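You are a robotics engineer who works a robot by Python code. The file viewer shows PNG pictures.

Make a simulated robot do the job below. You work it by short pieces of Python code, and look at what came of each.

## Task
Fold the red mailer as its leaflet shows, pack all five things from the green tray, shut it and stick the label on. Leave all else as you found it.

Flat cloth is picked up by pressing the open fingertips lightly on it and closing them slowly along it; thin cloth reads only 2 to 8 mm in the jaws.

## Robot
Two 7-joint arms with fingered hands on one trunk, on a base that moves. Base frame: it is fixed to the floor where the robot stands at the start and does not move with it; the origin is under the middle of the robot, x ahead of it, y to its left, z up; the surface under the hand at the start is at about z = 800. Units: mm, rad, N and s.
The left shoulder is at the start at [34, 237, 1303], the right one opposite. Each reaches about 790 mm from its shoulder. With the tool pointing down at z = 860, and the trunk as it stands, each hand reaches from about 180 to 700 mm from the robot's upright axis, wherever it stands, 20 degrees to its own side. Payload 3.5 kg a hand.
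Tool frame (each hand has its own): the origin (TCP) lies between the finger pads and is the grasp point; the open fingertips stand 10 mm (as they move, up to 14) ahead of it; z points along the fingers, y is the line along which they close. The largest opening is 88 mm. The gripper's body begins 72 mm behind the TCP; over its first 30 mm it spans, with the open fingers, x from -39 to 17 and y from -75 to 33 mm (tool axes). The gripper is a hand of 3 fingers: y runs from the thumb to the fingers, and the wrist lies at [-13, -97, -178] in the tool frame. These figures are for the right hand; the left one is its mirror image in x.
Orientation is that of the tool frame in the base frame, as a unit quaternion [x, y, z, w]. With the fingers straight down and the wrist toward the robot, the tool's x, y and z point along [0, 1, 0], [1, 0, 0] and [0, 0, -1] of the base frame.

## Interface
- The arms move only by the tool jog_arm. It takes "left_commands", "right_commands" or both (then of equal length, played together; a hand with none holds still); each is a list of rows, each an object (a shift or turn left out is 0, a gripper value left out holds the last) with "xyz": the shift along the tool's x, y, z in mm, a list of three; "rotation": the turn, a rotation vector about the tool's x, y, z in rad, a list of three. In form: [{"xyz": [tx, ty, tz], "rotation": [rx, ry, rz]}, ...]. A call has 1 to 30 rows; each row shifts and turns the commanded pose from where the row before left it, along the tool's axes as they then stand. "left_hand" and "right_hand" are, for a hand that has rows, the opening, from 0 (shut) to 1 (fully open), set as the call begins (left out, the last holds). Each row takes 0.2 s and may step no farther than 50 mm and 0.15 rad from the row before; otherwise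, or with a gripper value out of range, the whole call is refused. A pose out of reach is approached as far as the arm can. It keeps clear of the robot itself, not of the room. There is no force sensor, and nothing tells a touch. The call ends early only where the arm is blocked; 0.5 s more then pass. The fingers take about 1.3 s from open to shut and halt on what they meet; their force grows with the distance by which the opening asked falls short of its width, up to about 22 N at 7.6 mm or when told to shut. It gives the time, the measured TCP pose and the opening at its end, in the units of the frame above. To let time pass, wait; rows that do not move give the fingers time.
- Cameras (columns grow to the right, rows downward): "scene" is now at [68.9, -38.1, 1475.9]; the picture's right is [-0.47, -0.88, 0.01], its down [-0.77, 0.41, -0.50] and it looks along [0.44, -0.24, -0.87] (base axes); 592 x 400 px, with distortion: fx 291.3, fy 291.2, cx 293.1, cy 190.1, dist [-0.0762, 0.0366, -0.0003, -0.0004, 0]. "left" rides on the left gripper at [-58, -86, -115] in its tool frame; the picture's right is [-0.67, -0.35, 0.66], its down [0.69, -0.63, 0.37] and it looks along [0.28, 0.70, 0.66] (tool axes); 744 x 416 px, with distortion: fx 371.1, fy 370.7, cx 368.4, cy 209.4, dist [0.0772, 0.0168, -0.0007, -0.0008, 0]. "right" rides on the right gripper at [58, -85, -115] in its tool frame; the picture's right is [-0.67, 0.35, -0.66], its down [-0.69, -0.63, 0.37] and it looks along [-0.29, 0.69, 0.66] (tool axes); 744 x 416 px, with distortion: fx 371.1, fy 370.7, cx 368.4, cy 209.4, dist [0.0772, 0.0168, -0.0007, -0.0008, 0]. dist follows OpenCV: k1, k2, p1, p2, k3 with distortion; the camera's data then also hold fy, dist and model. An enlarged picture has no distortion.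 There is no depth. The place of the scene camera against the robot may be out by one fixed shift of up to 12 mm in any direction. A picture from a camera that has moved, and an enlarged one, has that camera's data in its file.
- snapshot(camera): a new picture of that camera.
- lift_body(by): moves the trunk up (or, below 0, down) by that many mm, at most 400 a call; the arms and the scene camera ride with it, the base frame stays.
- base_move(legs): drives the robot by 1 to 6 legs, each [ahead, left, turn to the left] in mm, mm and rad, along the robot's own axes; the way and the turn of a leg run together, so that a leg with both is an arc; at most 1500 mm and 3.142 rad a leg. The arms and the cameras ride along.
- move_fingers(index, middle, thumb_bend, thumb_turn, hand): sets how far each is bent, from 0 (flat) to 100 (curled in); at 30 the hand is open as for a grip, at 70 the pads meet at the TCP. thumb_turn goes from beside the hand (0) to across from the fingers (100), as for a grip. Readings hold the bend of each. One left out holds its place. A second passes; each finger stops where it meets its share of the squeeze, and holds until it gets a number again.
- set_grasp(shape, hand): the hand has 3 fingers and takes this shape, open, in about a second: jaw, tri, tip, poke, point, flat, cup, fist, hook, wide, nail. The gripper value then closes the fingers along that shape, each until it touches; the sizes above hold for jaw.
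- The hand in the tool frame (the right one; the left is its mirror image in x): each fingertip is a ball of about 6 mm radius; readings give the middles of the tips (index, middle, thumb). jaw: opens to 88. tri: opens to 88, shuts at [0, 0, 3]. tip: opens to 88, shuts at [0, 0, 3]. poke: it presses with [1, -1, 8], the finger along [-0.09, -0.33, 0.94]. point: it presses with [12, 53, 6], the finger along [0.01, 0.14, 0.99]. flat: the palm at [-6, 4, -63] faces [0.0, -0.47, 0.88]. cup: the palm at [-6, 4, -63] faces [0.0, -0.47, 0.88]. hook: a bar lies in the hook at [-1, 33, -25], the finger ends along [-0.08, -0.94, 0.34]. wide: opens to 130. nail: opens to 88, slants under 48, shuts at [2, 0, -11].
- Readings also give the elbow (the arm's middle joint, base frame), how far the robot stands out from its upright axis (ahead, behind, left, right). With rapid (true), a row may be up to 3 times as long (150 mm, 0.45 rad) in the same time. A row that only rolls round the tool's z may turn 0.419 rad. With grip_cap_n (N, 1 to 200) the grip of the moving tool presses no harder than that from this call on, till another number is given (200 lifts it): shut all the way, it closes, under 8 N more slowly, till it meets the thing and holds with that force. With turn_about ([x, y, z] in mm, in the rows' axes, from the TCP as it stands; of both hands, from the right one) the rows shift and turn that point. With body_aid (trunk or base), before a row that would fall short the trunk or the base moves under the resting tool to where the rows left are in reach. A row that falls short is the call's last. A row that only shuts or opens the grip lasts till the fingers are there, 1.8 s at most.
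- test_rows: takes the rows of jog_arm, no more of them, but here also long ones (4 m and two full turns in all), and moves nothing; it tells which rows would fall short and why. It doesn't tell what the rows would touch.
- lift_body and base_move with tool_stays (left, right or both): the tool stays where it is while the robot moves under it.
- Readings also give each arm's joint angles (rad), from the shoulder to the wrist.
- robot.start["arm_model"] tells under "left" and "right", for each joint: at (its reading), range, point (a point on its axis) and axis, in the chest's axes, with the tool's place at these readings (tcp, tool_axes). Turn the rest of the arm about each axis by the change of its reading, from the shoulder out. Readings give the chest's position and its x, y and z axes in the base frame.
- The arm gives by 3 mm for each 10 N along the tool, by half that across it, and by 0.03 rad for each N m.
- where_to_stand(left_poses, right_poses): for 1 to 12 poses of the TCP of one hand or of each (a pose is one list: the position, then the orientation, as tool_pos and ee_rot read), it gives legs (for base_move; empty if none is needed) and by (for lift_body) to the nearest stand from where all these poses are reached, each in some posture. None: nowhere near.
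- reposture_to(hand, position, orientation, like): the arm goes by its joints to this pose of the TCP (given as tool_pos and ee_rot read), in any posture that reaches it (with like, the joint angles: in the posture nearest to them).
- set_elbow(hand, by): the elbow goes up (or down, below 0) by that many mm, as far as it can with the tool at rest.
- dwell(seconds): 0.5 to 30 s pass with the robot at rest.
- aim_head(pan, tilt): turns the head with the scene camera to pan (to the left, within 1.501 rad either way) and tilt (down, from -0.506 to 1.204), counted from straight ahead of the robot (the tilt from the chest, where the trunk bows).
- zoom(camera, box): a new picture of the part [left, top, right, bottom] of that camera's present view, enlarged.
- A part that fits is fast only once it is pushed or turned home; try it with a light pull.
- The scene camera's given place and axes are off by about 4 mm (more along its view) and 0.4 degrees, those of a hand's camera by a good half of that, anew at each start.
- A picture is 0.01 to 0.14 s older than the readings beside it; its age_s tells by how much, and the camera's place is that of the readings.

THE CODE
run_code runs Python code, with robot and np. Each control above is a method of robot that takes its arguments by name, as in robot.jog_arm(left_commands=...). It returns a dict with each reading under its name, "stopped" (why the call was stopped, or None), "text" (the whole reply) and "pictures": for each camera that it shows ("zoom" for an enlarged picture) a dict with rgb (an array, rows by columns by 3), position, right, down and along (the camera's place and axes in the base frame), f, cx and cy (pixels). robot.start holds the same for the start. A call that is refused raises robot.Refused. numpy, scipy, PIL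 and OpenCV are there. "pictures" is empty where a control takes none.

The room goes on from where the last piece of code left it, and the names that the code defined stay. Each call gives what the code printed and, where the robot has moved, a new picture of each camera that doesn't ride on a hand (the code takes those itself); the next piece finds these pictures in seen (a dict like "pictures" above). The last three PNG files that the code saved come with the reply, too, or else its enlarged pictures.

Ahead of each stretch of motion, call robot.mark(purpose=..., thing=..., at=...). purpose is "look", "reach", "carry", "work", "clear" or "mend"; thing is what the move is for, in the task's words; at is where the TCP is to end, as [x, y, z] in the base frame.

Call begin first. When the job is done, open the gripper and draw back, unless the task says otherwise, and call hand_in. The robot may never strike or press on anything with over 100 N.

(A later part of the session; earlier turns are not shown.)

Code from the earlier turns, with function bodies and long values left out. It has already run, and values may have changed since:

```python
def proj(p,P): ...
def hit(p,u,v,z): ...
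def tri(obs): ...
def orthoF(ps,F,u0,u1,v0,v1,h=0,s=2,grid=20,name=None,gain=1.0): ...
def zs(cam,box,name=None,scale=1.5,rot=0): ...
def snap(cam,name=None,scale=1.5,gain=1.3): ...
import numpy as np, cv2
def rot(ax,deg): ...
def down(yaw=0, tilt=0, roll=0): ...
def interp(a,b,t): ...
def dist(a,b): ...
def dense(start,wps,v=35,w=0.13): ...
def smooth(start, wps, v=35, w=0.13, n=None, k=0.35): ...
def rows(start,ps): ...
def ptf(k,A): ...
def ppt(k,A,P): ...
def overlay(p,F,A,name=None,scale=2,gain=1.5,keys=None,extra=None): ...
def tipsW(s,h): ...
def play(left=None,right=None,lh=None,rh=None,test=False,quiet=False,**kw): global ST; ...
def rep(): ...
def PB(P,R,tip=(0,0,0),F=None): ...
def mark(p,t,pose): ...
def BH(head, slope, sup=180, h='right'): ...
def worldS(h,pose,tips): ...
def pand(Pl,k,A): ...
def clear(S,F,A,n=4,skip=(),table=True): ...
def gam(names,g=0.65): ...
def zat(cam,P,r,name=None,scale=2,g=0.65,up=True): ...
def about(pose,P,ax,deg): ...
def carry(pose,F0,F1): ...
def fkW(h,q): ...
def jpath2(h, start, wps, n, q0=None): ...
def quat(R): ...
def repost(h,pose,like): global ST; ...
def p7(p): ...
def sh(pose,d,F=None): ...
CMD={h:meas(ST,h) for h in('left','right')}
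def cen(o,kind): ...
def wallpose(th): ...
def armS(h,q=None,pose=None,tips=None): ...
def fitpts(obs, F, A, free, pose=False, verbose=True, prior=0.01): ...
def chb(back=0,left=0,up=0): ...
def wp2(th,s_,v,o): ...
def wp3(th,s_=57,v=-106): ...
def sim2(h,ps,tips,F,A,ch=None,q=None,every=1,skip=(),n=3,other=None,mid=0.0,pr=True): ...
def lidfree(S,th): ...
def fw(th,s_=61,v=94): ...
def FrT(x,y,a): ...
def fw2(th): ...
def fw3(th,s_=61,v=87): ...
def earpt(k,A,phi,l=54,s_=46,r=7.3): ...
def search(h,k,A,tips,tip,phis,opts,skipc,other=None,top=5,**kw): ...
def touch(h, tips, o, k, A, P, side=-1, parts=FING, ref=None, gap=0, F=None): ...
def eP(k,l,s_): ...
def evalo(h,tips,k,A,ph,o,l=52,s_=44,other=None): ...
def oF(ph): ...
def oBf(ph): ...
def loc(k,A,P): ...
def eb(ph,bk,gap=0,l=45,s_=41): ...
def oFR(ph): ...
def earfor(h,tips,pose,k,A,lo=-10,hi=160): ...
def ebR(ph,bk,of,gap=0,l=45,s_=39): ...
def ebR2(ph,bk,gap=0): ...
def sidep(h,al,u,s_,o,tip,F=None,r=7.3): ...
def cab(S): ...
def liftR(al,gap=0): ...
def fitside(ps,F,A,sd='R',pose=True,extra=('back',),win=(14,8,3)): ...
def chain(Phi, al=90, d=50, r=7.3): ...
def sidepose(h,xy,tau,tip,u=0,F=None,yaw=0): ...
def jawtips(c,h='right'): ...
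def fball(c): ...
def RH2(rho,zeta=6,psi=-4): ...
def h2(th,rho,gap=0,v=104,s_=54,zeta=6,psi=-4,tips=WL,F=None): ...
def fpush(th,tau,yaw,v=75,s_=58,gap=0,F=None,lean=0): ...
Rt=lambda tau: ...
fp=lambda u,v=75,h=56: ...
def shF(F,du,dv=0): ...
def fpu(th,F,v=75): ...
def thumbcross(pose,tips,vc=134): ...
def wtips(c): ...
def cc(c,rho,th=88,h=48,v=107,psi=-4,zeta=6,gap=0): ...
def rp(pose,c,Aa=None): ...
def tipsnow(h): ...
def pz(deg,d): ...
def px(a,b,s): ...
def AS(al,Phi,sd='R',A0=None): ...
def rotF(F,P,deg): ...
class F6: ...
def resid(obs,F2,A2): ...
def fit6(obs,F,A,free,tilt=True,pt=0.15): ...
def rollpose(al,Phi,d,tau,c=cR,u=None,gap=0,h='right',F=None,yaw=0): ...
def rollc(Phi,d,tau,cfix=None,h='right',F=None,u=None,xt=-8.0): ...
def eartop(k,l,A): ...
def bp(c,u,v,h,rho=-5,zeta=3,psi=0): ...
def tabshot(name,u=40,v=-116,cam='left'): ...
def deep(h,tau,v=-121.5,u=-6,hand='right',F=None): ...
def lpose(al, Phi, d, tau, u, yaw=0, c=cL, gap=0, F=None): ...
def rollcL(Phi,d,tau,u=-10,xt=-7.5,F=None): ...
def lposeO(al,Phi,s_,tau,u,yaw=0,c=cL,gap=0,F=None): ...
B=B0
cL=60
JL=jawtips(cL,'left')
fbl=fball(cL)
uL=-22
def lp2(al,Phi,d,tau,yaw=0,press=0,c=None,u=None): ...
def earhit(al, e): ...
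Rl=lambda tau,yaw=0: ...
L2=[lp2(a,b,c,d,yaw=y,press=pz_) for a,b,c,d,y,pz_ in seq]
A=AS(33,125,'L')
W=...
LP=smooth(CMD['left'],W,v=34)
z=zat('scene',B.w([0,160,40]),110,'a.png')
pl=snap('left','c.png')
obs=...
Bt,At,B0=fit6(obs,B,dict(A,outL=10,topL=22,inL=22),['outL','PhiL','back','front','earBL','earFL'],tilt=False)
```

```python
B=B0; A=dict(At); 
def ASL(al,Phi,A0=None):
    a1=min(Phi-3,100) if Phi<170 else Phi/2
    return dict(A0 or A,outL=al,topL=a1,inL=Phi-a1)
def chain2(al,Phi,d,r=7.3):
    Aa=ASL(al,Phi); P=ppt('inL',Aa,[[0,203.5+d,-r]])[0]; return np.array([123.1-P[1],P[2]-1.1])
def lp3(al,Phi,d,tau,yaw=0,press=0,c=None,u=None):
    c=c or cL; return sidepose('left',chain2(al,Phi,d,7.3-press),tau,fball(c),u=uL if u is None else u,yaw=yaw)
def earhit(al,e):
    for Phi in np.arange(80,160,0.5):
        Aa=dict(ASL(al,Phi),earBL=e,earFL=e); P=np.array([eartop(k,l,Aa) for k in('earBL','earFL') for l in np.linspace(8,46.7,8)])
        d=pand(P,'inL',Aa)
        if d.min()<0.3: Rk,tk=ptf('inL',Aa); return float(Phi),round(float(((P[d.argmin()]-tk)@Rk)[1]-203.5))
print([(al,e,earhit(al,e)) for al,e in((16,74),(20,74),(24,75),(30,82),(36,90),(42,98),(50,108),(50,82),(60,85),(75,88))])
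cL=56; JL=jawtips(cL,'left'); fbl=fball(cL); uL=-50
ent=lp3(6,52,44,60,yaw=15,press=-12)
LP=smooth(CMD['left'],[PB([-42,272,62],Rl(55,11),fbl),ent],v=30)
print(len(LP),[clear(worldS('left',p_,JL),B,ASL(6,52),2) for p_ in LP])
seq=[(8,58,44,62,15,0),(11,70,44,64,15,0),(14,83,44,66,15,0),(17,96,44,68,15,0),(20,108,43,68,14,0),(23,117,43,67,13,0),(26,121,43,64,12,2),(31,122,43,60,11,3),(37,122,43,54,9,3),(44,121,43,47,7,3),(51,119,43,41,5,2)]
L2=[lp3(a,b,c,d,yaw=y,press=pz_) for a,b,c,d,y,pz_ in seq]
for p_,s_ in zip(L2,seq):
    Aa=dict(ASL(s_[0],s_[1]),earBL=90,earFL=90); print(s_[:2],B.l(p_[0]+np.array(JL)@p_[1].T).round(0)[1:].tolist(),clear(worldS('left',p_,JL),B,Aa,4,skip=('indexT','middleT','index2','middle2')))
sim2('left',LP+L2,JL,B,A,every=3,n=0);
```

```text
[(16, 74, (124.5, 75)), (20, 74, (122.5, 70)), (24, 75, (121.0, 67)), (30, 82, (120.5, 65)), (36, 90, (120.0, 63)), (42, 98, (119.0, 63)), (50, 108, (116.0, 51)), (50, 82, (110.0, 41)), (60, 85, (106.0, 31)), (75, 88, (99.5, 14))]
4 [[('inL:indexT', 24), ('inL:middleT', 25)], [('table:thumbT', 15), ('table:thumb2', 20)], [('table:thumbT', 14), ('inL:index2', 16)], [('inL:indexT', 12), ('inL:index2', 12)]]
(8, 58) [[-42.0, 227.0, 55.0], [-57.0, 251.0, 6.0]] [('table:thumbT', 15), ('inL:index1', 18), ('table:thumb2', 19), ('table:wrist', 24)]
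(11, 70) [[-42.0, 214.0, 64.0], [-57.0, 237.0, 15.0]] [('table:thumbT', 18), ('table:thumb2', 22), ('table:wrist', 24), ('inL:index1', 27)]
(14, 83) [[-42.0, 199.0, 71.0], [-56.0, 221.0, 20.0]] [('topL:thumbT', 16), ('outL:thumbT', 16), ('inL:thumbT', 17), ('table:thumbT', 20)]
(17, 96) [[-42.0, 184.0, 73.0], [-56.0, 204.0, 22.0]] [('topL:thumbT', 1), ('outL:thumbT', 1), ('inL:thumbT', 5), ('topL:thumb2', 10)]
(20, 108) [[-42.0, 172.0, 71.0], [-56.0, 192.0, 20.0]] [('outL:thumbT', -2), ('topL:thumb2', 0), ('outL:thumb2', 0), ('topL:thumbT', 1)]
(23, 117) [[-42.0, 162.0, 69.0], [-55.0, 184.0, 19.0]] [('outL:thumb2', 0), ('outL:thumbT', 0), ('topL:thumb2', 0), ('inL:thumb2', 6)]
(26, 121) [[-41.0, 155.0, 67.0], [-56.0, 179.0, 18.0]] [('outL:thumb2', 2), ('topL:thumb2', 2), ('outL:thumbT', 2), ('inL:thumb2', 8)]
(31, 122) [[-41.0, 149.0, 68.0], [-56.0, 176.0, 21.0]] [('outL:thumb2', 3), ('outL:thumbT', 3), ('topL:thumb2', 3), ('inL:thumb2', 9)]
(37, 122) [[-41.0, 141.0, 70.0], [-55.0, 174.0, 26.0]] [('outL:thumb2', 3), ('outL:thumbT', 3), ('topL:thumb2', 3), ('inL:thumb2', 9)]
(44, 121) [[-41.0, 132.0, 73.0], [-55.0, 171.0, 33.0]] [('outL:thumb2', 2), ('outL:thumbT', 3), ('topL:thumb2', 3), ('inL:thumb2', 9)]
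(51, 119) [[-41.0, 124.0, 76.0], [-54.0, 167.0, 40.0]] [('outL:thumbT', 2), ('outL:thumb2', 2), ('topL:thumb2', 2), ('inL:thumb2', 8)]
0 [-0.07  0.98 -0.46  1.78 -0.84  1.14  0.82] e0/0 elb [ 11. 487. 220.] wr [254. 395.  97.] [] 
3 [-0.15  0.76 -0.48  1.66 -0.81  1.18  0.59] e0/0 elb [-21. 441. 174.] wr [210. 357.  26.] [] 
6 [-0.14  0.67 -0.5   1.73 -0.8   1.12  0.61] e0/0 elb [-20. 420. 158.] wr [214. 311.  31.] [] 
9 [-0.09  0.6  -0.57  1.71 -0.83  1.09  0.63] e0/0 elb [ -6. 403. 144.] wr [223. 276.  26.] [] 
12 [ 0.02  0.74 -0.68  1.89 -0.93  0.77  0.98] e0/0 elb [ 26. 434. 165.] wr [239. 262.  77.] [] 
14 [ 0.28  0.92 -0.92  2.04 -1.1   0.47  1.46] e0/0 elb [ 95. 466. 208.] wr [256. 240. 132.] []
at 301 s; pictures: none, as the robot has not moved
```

```python
seq=[(8,58,44,62,15,0),(9,71,44,66,16,0),(10,84,44,70,17,0),(11,97,44,73,17,0),(14,108,43,73,17,0),(19,114,43,70,15,0),(24,118,43,66,13,0),(27,121,43,63,12,2),(32,122,43,59,11,3),(38,122,43,53,9,3),(45,121,43,46,7,3),(52,119,43,40,5,2)]
L2=[lp3(a,b,c,d,yaw=y,press=pz_) for a,b,c,d,y,pz_ in seq]
for p_,s_ in zip(L2[:9],seq):
    Aa=dict(ASL(s_[0],s_[1]),earBL=90,earFL=90); print(s_[:2],B.l(p_[0]+np.array(JL)@p_[1].T).round(0)[1:].tolist(),clear(worldS('left',p_,JL),B,Aa,4,skip=('indexT','middleT','index2','middle2')))
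ok=min(c_[1] for p_ in L2[:9] for c_ in clear(worldS('left',p_,JL),B,A,60) if c_[0].startswith('table'))
print('table clearance',ok)
if ok>=6:
    mark('mend','left side wall of the red mailer',L2[8])
    play(LP+L2[:9],None,lh=(cL-13)/131)
    A=ASL(32,122)
    z=zat('scene',B.w([0,150,40]),110); pl=snap('left'); overlay(z,B,A,'a.png',scale=2,keys=['outL','inL']); overlay(pl,B,A,'c.png',scale=1.5,keys=['outL','inL','front']); z2=zs('right',[340,0,580,170],'b.png',scale=1.5); gam('b')
```

```text
(8, 58) [[-42.0, 227.0, 55.0], [-57.0, 251.0, 6.0]] [('table:thumbT', 15), ('inL:index1', 18), ('table:thumb2', 19), ('table:wrist', 24)]
(9, 71) [[-42.0, 216.0, 62.0], [-57.0, 237.0, 11.0]] [('table:thumbT', 16), ('table:thumb2', 20), ('table:wrist', 23), ('table:flange', 26)]
(10, 84) [[-42.0, 203.0, 65.0], [-56.0, 221.0, 13.0]] [('topL:thumbT', 15), ('outL:thumbT', 15), ('table:thumbT', 16), ('inL:thumbT', 16)]
(11, 97) [[-42.0, 191.0, 66.0], [-56.0, 206.0, 13.0]] [('outL:thumbT', 1), ('topL:thumbT', 1), ('inL:thumbT', 5), ('outL:thumb2', 10)]
(14, 108) [[-42.0, 179.0, 66.0], [-56.0, 194.0, 13.0]] [('outL:thumbT', -2), ('outL:thumb2', 0), ('topL:thumb2', 0), ('topL:thumbT', 0)]
(19, 114) [[-42.0, 169.0, 68.0], [-56.0, 187.0, 16.0]] [('outL:thumb2', -1), ('topL:thumb2', -1), ('outL:thumbT', -1), ('inL:thumb2', 5)]
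(24, 118) [[-42.0, 161.0, 69.0], [-56.0, 183.0, 19.0]] [('outL:thumb2', 0), ('outL:thumbT', 0), ('topL:thumb2', 1), ('inL:thumb2', 6)]
(27, 121) [[-41.0, 154.0, 68.0], [-56.0, 179.0, 19.0]] [('outL:thumb2', 2), ('topL:thumb2', 2), ('outL:thumbT', 2), ('inL:thumb2', 8)]
(32, 122) [[-41.0, 147.0, 69.0], [-56.0, 176.0, 22.0]] [('outL:thumb2', 3), ('outL:thumbT', 3), ('topL:thumb2', 3), ('inL:thumb2', 9)]
table clearance 13
left B [-54.  167.9  50.5] err [-0.2  3.   2.8] rot [-0.1 -0.2 -0. ] w 43.4 bend [50.0, 51.0, 50.0, 100.0]
    tips [[-56.5, 150.6, 72.8], [-41.7, 154.1, 72.5], [-56.3, 180.2, 24.4]] tool [[-5.7, 27.6, 2.7], [9.5, 27.0, 2.4], [0.0, -28.8, 2.6]] 
    q [-0.054, 0.691, -0.613, 1.834, -0.88, 0.894, 0.824] elb [  4. 421. 160.]
right B [  -4.4 -119.5   14.2] err [ 0.6  2.4 11.2] rot [ 1.4 -0.8 -0.3] w 2.7 bend [68.0, 69.0, 67.0, 100.0]
    tips [[-9.7, -111.5, 10.8], [4.3, -111.6, 12.7], [-3.6, -128.1, 9.7]] tool [[5.3, 7.3, 4.7], [-8.8, 7.3, 3.0], [-0.6, -9.3, 2.9]] 
    q [0.152, 0.623, -0.161, 1.785, 1.99, -1.796, -0.763] elb [  72. -412.  155.]
at 304 s; pictures: scene, a.png, c.png, b.png
```

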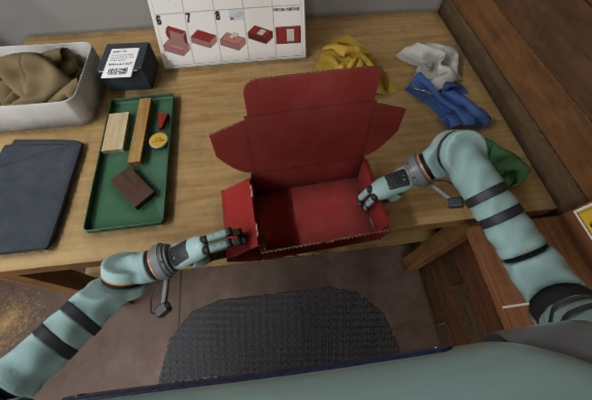

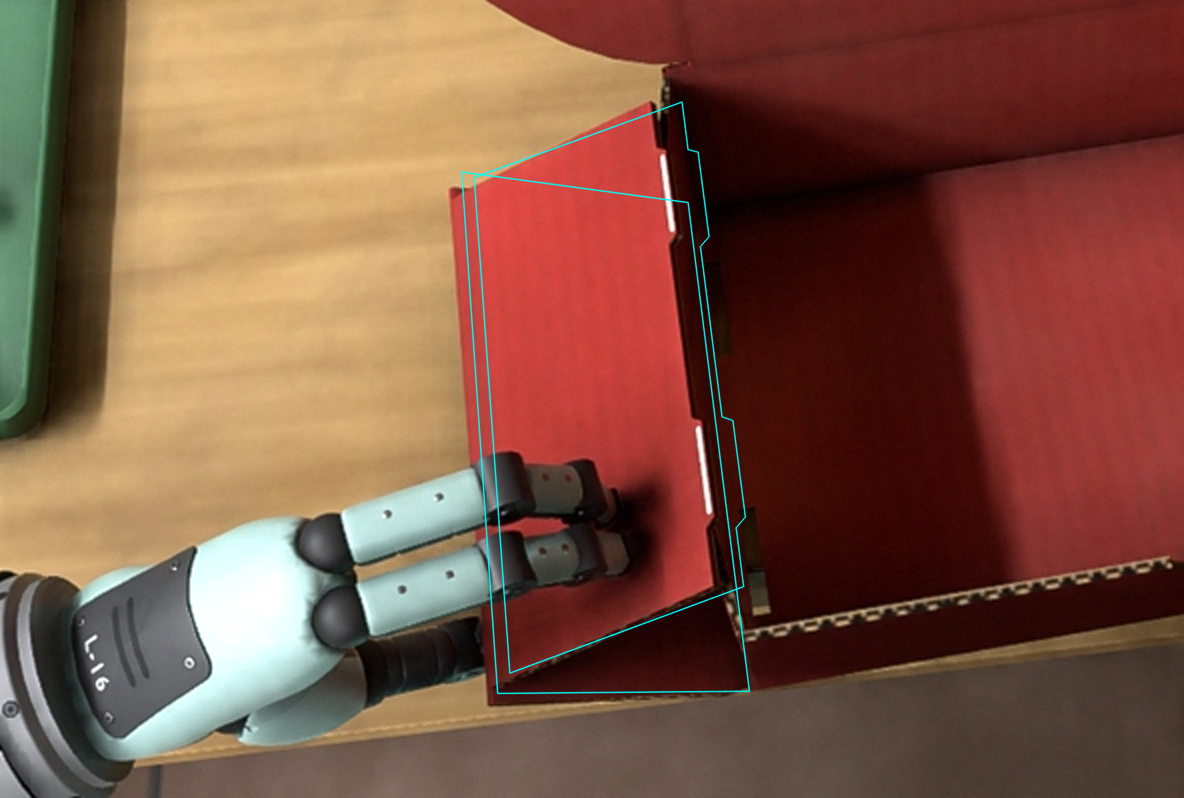

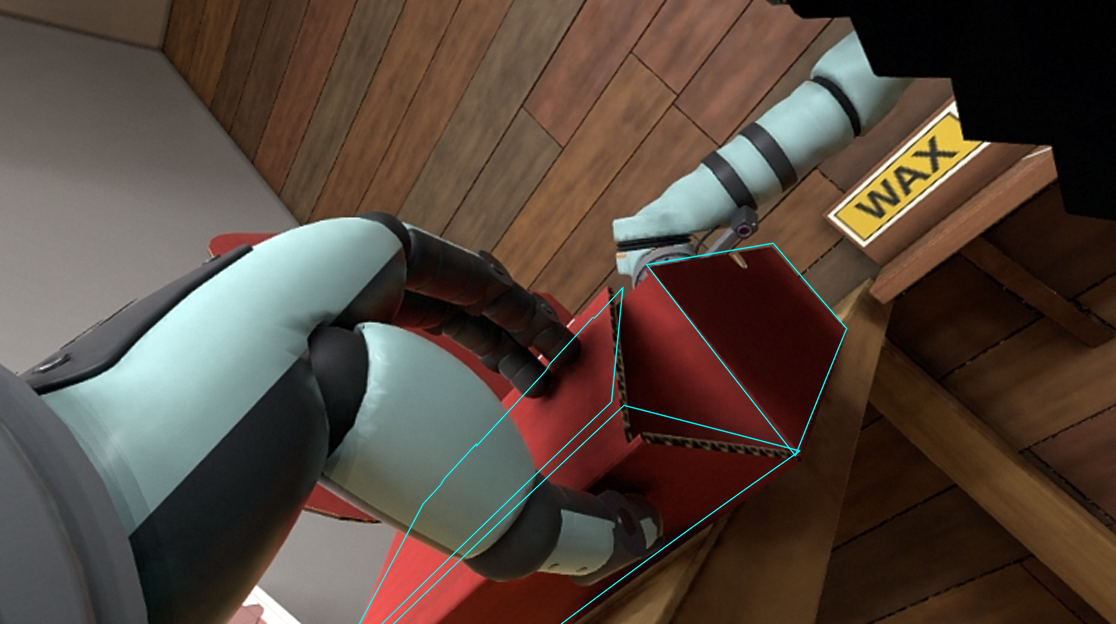

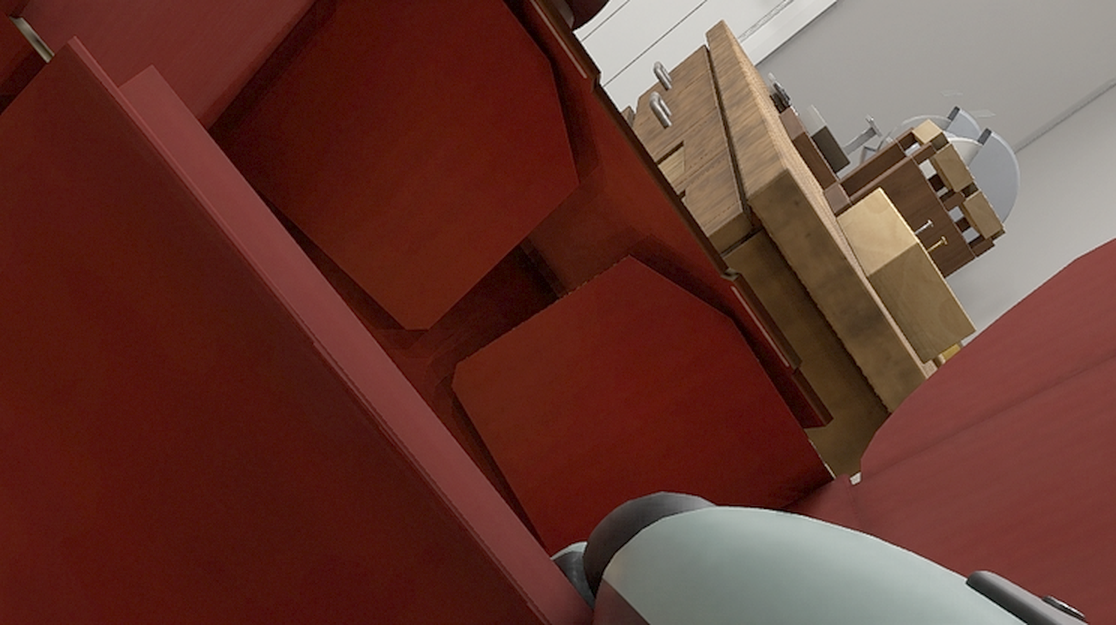

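```python
seq=[(38,120,43,54,9,2),(44,119,43,48,8,2),(50,117,43,42,6,1.5)]
L3=[lp3(a,b,c,d,yaw=y,press=pz_) for a,b,c,d,y,pz_ in seq]
mark('work','left side wall of the red mailer',L3[-1])
play(L3,None)
A=ASL(48,118)
z=zat('scene',B.w([0,150,40]),110); pl=snap('left'); overlay(z,B,A,'a.png',scale=2,keys=['outL','inL']); overlay(pl,B,A,'c.png',scale=1.5,keys=['outL','inL','front']); z2=zs('right',[340,0,580,170],'b.png',scale=1.5); gam('b')
```

```text
left B [-53.8 151.   65.6] err [-1.2  1.2  2.5] rot [-0.3 -0.3  0. ] w 45.0 bend [51.0, 50.0, 50.0, 100.0]
    tips [[-57.5, 128.9, 81.3], [-41.7, 129.1, 81.8], [-56.1, 173.2, 42.5]] tool [[-5.9, 26.5, 2.9], [9.8, 27.9, 3.5], [-0.1, -32.1, 2.0]] 
    q [0.225, 0.929, -0.878, 2.061, -1.065, 0.478, 1.405] elb [ 83. 464. 206.]
right B [  -4.4 -119.5   14.2] err [ 0.6  2.4 11.2] rot [ 1.4 -0.8 -0.3] w 2.7 bend [68.0, 69.0, 67.0, 100.0]
    tips [[-9.7, -111.5, 10.8], [4.3, -111.6, 12.7], [-3.6, -128.1, 9.7]] tool [[5.3, 7.3, 4.7], [-8.8, 7.3, 3.0], [-0.6, -9.3, 2.9]] 
    q [0.15, 0.623, -0.161, 1.785, 1.99, -1.796, -0.763] elb [  72. -412.  155.]
at 305 s; pictures: scene, a.png, c.png, b.png
```

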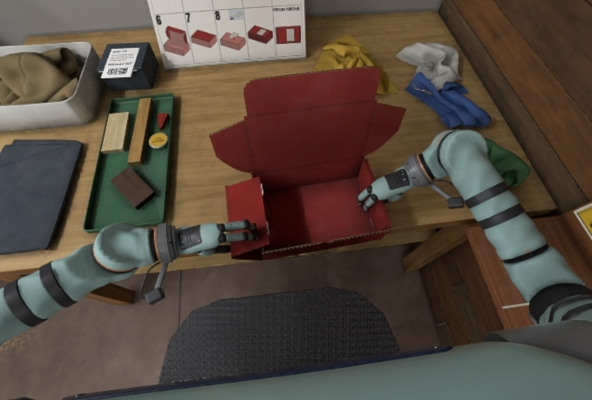

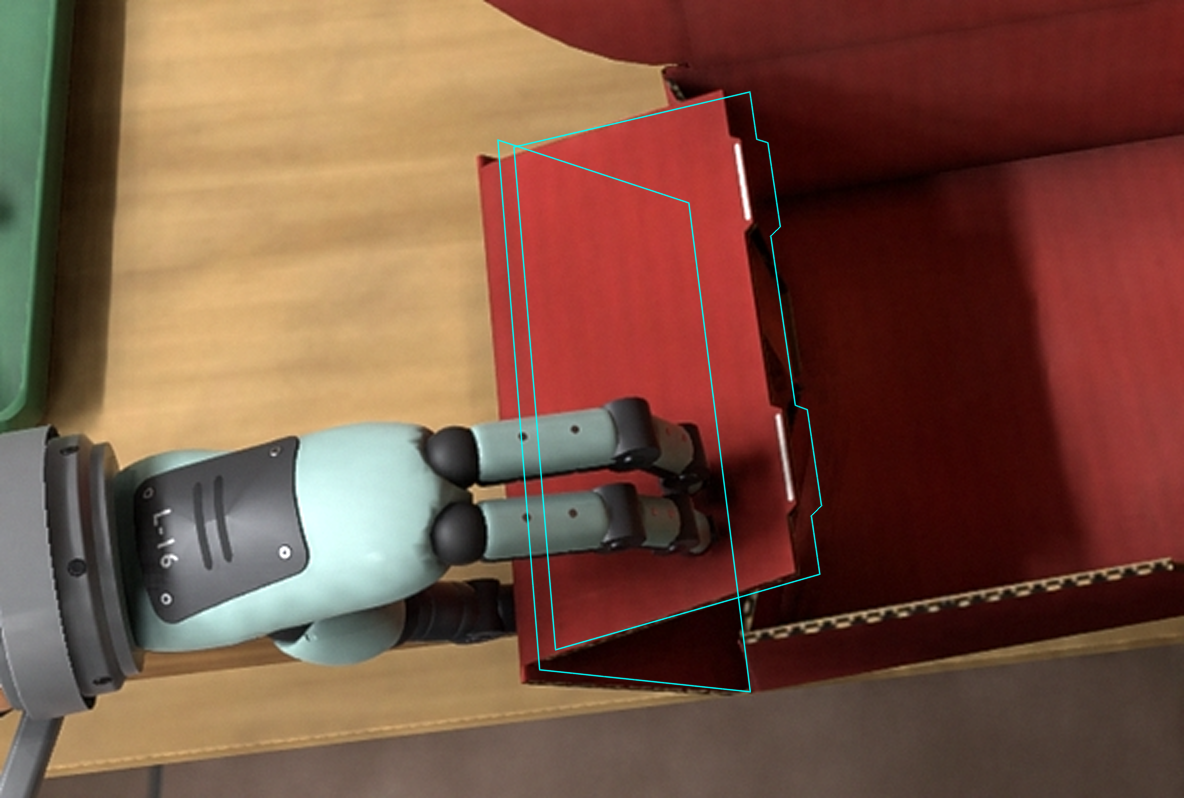

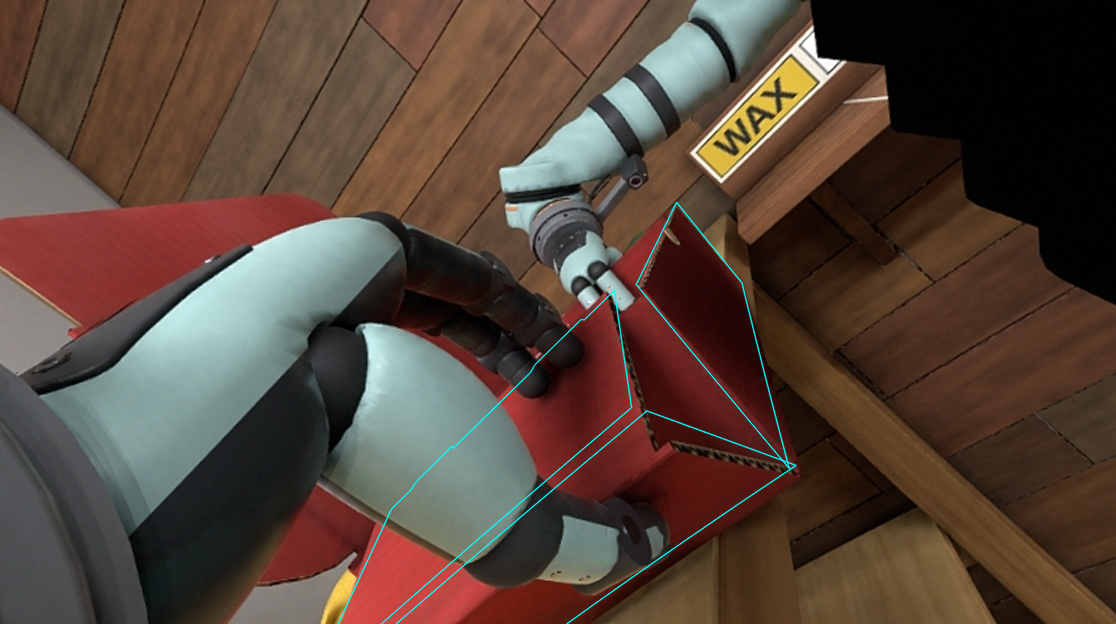

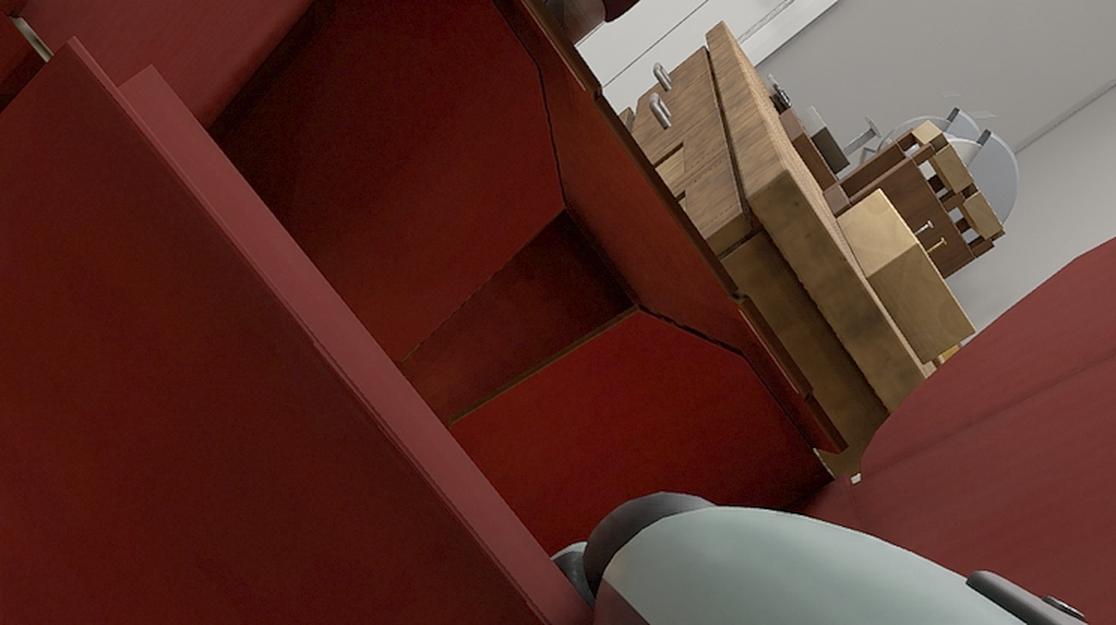

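```python
def cradle(al,Phi,st,d,yaw=0,u=-15,tp=2.0,fp=0.0,a1=None,cfix=None):
    Aa=ASL(al,Phi)
    if a1 is not None: Aa=dict(Aa,topL=a1,inL=Phi-a1)
    T=ppt('outL',Aa,[[0,123.1+st,-(7.3-tp)]])[0][1:]
    if cfix:
        ds=np.arange(25,70,0.25); Fp=ppt('inL',Aa,[[0,203.5+x,-(7.3-fp)] for x in ds])[:,1:]; d=ds[np.abs(np.linalg.norm(Fp-T,axis=1)-cfix).argmin()]
    Fp=ppt('inL',Aa,[[0,203.5+d,-(7.3-fp)]])[0][1:]
    c=np.linalg.norm(Fp-T); tau=np.degrees(np.arctan2(Fp[1]-T[1],T[0]-Fp[0]))+np.degrees(1.0/c)
    return sidepose('left',[123.1-Fp[0],Fp[1]-1.1],tau,fball(c),u=u,yaw=yaw),round(c,1),round(tau),d
seq=[(52,104,62,4,-46),(58,94,62,3,-40),(66,88,62,2,-33),(75,86,62,1,-26),(83,86,62,0,-20),(89,88,62,0,-16)]
R4=[cradle(a,b,s_,45,yaw=y,u=u_,cfix=65) for a,b,s_,y,u_ in seq]; print([r[1:] for r in R4])
L4=[r[0] for r in R4]
for p_,s_ in zip(L4,seq): print(s_[:2],B.l(p_[0]+np.array(jawtips(65,'left'))@p_[1].T).round(0)[1:].tolist(),clear(worldS('left',p_,jawtips(65,'left')),B,dict(ASL(s_[0],s_[1]),earBL=90,earFL=90),3,skip=('indexT','middleT','thumbT')))
print([round(dist(a,b)[1],2) for a,b in zip([CMD['left']]+L4,L4)])
play(L4,None,test=True)
```

```text
[(np.float64(64.9), 44, np.float64(53.25)), (np.float64(64.9), 47, np.float64(51.25)), (np.float64(65.1), 45, np.float64(50.25)), (np.float64(64.9), 37, np.float64(49.75)), (np.float64(64.9), 29, np.float64(49.75)), (np.float64(65.1), 22, np.float64(50.25))]
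(52, 104) [[-37.0, 119.0, 92.0], [-49.0, 166.0, 48.0]] [('outL:thumb2', -2), ('topL:thumb2', -2), ('inL:thumb2', 3)]
(58, 94) [[-31.0, 116.0, 99.0], [-42.0, 162.0, 53.0]] [('outL:thumb2', -1), ('topL:thumb2', -1), ('inL:thumb2', 5)]
(66, 88) [[-24.0, 107.0, 101.0], [-35.0, 154.0, 57.0]] [('outL:thumb2', 0), ('topL:thumb2', 1), ('inL:thumb2', 7)]
(75, 86) [[-17.0, 92.0, 99.0], [-27.0, 145.0, 61.0]] [('outL:thumb2', 1), ('topL:thumb2', 1), ('inL:thumb2', 7)]
(83, 86) [[-11.0, 79.0, 94.0], [-20.0, 136.0, 64.0]] [('outL:thumb2', 1), ('topL:thumb2', 1), ('inL:thumb2', 7)]
(89, 88) [[-7.0, 68.0, 87.0], [-16.0, 130.0, 65.0]] [('outL:thumb2', 0), ('topL:thumb2', 1), ('earFL:thumb2', 6)]
[np.float64(0.05), np.float64(0.06), np.float64(0.05), np.float64(0.13), np.float64(0.14), np.float64(0.14)]
every row is in reach
left fingertips at the last pose, as now bent (base frame): [[290.0, -88.0, 886.0], [306.0, -92.0, 886.0], [306.0, -35.0, 865.0]]
at 305 s; pictures: scene
```

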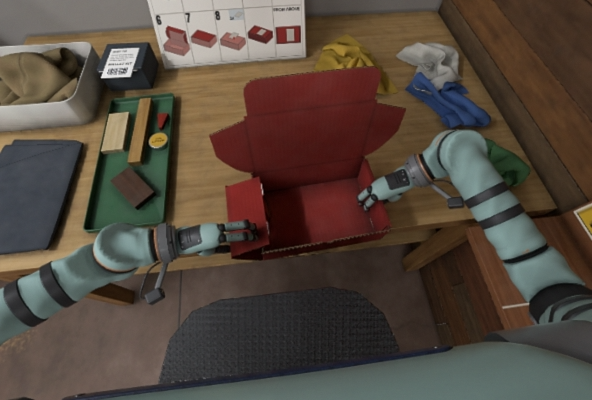

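```python
mark('work','left side wall of the red mailer',L4[-1])
play(L4,None,lh=(65-13)/131)
A=ASL(89,88)
z=zat('scene',B.w([0,120,40]),110); pl=snap('left'); overlay(z,B,A,'a.png',scale=2,keys=['outL','inL']); overlay(pl,B,A,'c.png',scale=1.5,keys=['outL','inL','front']); z2=zs('right',[300,0,580,190],'b.png',scale=1.5); gam('b')
```

```text
left B [-17.  102.9  79.9] err [-1.   2.  -0.6] rot [ 0.1 -0.2 -0.2] w 41.0 bend [54.0, 52.0, 50.0, 99.0]
    tips [[-22.0, 79.6, 85.7], [-8.5, 76.9, 86.2], [-18.7, 129.2, 67.1]] tool [[-4.9, 23.8, 3.1], [8.6, 26.4, 3.6], [-1.8, -29.2, 2.2]] 
    q [0.988, 0.934, -1.435, 2.084, -1.925, 0.335, 2.74] elb [251. 428. 302.]
right B [  -4.2 -119.8   14.2] err [ 0.8  2.1 11.2] rot [ 1.4 -0.8 -0.3] w 2.6 bend [68.0, 69.0, 67.0, 100.0]
    tips [[-9.6, -111.9, 10.8], [4.5, -112.0, 12.7], [-3.4, -128.5, 9.7]] tool [[5.3, 7.3, 4.7], [-8.8, 7.3, 3.0], [-0.6, -9.3, 2.9]] 
    q [0.15, 0.621, -0.161, 1.782, 1.99, -1.796, -0.766] elb [  74. -407.  156.]
at 307 s; pictures: scene, a.png, c.png, b.png
```

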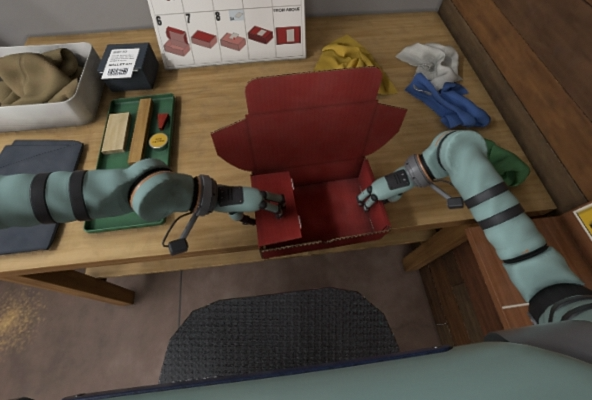

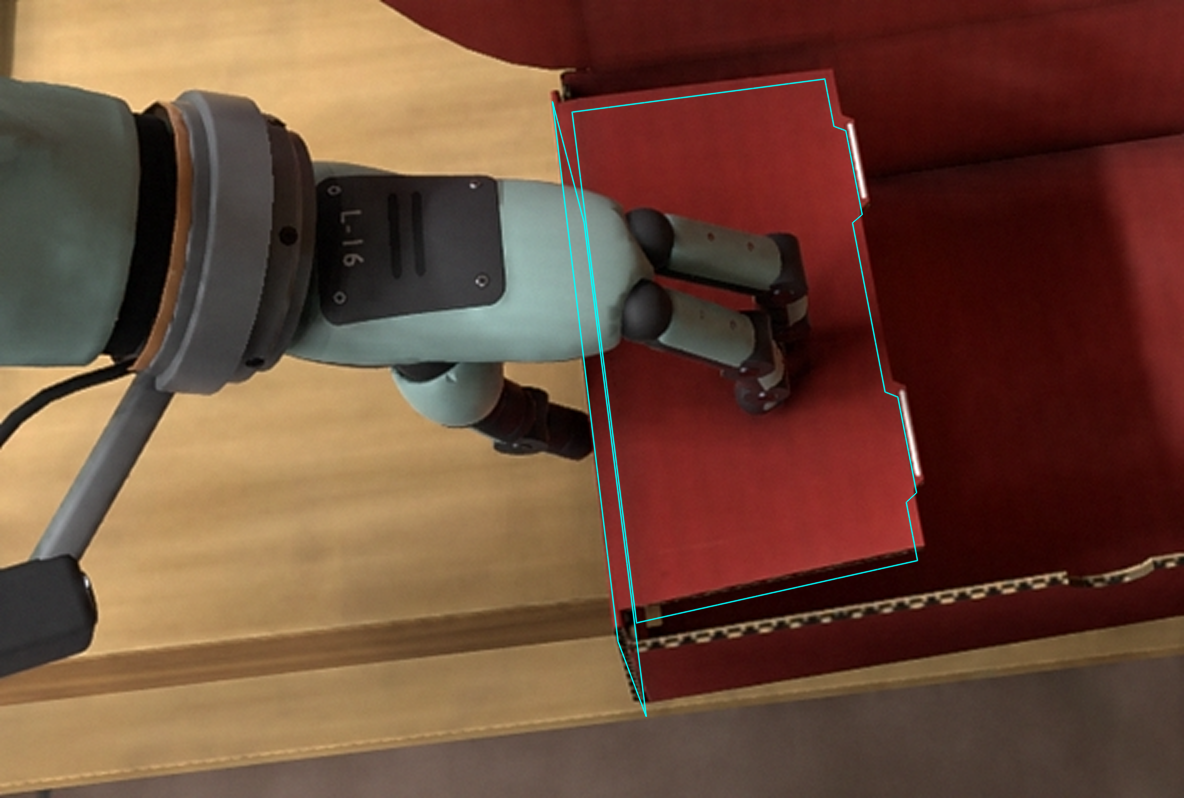

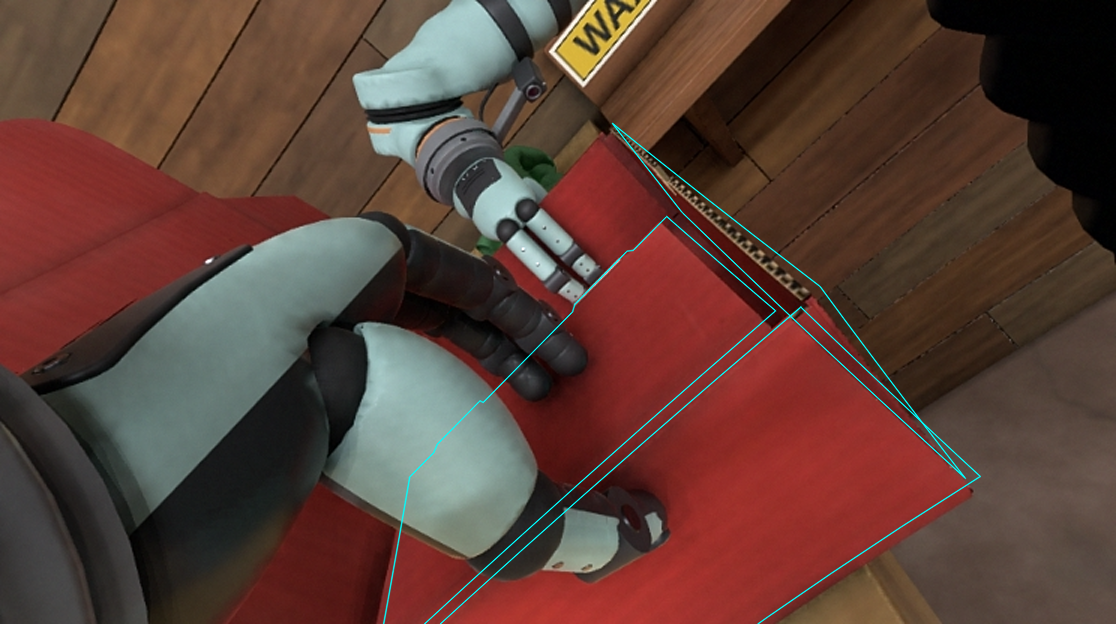

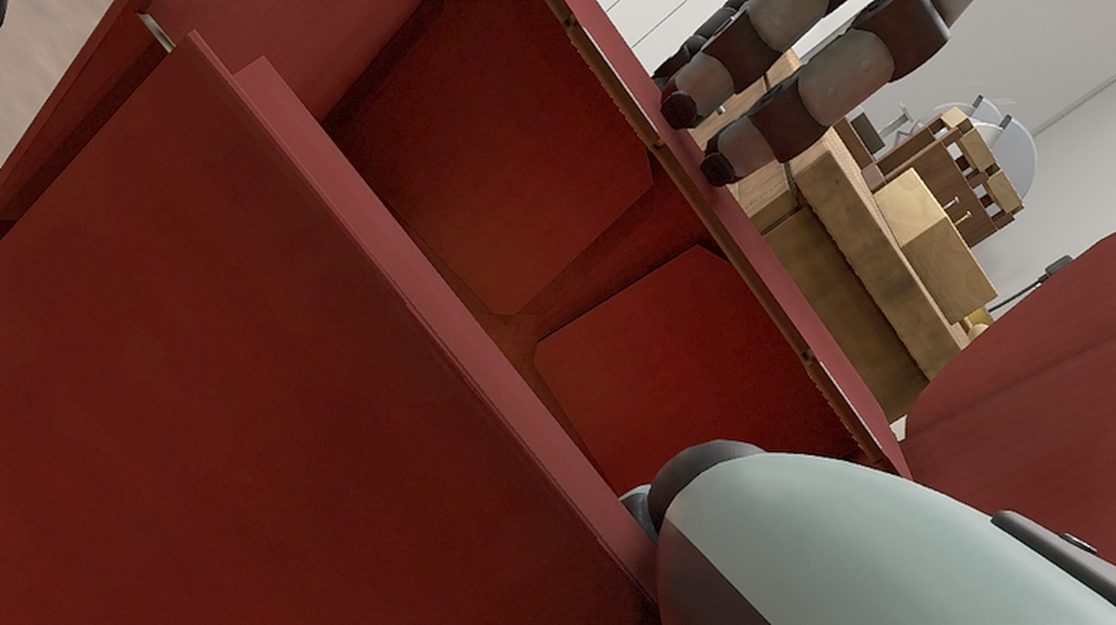

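```python
import inspect
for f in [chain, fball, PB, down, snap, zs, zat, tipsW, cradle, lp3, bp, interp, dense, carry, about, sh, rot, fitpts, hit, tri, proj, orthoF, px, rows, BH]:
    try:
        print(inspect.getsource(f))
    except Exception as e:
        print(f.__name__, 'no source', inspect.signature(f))
print(A)
rep()
p=zs('scene',[170,30,490,300],'a.png')
pl=snap('left','b.png'); pr=snap('right','c.png')
```

```text
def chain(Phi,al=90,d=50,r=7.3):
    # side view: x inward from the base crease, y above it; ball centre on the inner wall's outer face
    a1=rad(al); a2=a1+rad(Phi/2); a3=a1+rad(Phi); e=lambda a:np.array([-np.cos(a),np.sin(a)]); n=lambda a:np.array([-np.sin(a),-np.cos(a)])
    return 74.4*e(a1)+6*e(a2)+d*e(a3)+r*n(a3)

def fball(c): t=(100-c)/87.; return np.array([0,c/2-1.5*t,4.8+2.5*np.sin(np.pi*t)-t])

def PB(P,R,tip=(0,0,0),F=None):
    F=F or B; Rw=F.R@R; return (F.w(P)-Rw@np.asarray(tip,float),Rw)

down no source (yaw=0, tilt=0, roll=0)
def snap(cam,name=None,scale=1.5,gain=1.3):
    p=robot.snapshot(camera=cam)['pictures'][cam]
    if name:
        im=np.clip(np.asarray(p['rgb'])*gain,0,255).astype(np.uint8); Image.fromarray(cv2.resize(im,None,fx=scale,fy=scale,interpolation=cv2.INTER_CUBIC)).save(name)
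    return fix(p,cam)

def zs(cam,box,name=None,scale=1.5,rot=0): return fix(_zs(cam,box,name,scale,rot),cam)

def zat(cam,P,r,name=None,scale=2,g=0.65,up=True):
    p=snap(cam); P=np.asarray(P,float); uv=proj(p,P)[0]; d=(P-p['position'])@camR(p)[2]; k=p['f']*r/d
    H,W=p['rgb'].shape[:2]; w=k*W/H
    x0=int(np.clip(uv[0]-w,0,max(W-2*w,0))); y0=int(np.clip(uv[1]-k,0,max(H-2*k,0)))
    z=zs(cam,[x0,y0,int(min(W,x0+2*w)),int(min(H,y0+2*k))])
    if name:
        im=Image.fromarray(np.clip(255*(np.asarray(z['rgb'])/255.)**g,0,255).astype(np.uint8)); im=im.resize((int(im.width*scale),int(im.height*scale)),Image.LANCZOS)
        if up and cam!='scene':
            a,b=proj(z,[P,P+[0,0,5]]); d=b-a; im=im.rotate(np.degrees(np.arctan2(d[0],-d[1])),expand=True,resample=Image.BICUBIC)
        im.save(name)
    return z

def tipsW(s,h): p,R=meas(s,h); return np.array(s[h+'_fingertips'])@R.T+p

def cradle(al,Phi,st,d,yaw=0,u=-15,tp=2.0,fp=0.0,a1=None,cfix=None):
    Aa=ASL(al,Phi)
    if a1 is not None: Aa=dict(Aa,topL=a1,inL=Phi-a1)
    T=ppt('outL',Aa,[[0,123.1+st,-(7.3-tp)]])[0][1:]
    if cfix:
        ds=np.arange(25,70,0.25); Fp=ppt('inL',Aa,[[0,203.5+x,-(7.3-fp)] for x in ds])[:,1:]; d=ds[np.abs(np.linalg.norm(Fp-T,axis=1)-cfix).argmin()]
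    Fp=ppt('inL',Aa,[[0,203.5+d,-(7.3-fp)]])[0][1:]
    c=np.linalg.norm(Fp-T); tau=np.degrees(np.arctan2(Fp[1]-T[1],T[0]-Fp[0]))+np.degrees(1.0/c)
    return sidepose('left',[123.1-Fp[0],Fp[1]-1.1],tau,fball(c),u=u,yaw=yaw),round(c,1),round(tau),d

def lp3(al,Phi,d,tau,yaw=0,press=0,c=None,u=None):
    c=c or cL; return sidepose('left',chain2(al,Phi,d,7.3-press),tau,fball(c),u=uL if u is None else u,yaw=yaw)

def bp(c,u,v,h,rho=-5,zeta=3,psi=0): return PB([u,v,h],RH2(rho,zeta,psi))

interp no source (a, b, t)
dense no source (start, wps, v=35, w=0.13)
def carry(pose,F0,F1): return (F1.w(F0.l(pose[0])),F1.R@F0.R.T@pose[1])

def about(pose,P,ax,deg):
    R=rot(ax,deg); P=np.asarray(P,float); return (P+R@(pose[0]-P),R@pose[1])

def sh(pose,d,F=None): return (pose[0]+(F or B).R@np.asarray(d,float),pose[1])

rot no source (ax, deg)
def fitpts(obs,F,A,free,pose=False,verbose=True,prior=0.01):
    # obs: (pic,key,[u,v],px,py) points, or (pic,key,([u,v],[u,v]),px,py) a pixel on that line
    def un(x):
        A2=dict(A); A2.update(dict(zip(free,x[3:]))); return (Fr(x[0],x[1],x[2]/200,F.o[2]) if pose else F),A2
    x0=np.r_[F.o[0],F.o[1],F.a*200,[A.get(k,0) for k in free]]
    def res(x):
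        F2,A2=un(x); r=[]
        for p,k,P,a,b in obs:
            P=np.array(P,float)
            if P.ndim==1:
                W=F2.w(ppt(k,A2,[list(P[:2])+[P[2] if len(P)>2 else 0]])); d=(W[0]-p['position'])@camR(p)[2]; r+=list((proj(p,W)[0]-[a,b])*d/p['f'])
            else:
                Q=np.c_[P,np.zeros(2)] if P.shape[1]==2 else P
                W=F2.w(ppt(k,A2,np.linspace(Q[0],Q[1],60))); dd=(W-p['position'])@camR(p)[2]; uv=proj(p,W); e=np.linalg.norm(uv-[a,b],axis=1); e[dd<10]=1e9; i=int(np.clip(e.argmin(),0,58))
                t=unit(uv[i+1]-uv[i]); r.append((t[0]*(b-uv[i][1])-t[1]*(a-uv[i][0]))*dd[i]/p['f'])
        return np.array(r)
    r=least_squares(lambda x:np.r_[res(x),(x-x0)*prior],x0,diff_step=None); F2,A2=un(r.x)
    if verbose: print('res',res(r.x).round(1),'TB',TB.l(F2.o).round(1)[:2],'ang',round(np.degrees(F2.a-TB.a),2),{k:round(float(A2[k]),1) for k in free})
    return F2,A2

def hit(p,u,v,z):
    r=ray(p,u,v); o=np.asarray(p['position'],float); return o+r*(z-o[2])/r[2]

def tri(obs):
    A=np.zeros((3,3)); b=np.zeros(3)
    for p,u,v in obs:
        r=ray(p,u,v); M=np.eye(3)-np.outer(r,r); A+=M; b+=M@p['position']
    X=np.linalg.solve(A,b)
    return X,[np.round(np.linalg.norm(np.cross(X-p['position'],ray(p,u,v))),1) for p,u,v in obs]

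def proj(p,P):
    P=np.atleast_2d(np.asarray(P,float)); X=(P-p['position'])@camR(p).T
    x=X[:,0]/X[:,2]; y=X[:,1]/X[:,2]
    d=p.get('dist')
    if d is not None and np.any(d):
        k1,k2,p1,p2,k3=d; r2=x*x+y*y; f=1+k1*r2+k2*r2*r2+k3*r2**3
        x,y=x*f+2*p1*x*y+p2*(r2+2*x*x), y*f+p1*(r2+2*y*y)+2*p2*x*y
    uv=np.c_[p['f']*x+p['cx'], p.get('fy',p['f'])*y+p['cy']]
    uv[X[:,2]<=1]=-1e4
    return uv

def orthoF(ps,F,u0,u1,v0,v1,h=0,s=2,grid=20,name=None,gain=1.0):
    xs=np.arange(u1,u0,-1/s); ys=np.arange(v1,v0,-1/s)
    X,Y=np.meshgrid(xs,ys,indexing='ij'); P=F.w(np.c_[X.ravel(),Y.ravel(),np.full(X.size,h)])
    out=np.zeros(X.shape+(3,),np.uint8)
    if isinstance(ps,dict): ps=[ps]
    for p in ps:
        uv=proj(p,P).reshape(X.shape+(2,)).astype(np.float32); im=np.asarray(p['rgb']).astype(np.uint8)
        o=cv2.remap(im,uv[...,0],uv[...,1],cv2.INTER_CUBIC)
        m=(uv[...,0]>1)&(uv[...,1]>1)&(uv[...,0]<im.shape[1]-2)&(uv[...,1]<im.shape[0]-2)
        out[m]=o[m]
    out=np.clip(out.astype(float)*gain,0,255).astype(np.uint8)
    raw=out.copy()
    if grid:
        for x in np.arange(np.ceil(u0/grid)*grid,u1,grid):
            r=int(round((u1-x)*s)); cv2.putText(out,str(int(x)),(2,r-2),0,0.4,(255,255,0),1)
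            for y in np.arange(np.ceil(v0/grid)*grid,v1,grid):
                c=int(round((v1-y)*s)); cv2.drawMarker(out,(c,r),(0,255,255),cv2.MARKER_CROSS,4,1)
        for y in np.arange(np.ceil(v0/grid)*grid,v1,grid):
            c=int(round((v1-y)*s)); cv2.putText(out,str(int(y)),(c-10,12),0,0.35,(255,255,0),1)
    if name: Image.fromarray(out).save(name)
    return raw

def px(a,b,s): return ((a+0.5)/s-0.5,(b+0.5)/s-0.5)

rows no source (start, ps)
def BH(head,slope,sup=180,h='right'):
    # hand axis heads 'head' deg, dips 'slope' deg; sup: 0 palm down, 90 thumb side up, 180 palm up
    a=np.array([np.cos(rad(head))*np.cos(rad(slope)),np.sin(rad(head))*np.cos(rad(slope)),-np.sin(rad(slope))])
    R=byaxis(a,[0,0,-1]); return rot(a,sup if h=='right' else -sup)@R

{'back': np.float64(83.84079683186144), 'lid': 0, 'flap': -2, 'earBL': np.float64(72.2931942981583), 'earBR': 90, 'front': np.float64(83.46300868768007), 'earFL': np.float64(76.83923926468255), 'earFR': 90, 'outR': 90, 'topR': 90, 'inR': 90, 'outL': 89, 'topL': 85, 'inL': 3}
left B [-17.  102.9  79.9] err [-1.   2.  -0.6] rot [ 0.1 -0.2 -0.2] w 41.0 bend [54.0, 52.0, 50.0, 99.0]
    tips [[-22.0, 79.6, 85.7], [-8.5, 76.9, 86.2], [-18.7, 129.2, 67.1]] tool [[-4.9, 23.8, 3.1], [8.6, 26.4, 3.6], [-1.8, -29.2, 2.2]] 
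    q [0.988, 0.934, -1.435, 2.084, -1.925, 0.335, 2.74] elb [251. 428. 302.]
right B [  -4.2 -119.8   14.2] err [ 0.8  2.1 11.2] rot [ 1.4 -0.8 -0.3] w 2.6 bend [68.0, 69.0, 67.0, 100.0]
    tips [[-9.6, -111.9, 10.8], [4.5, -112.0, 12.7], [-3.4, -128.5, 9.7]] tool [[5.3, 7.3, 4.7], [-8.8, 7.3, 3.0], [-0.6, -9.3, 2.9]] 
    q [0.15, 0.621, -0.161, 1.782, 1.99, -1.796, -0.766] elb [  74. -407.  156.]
at 307 s; pictures: a.png, b.png, c.png
```

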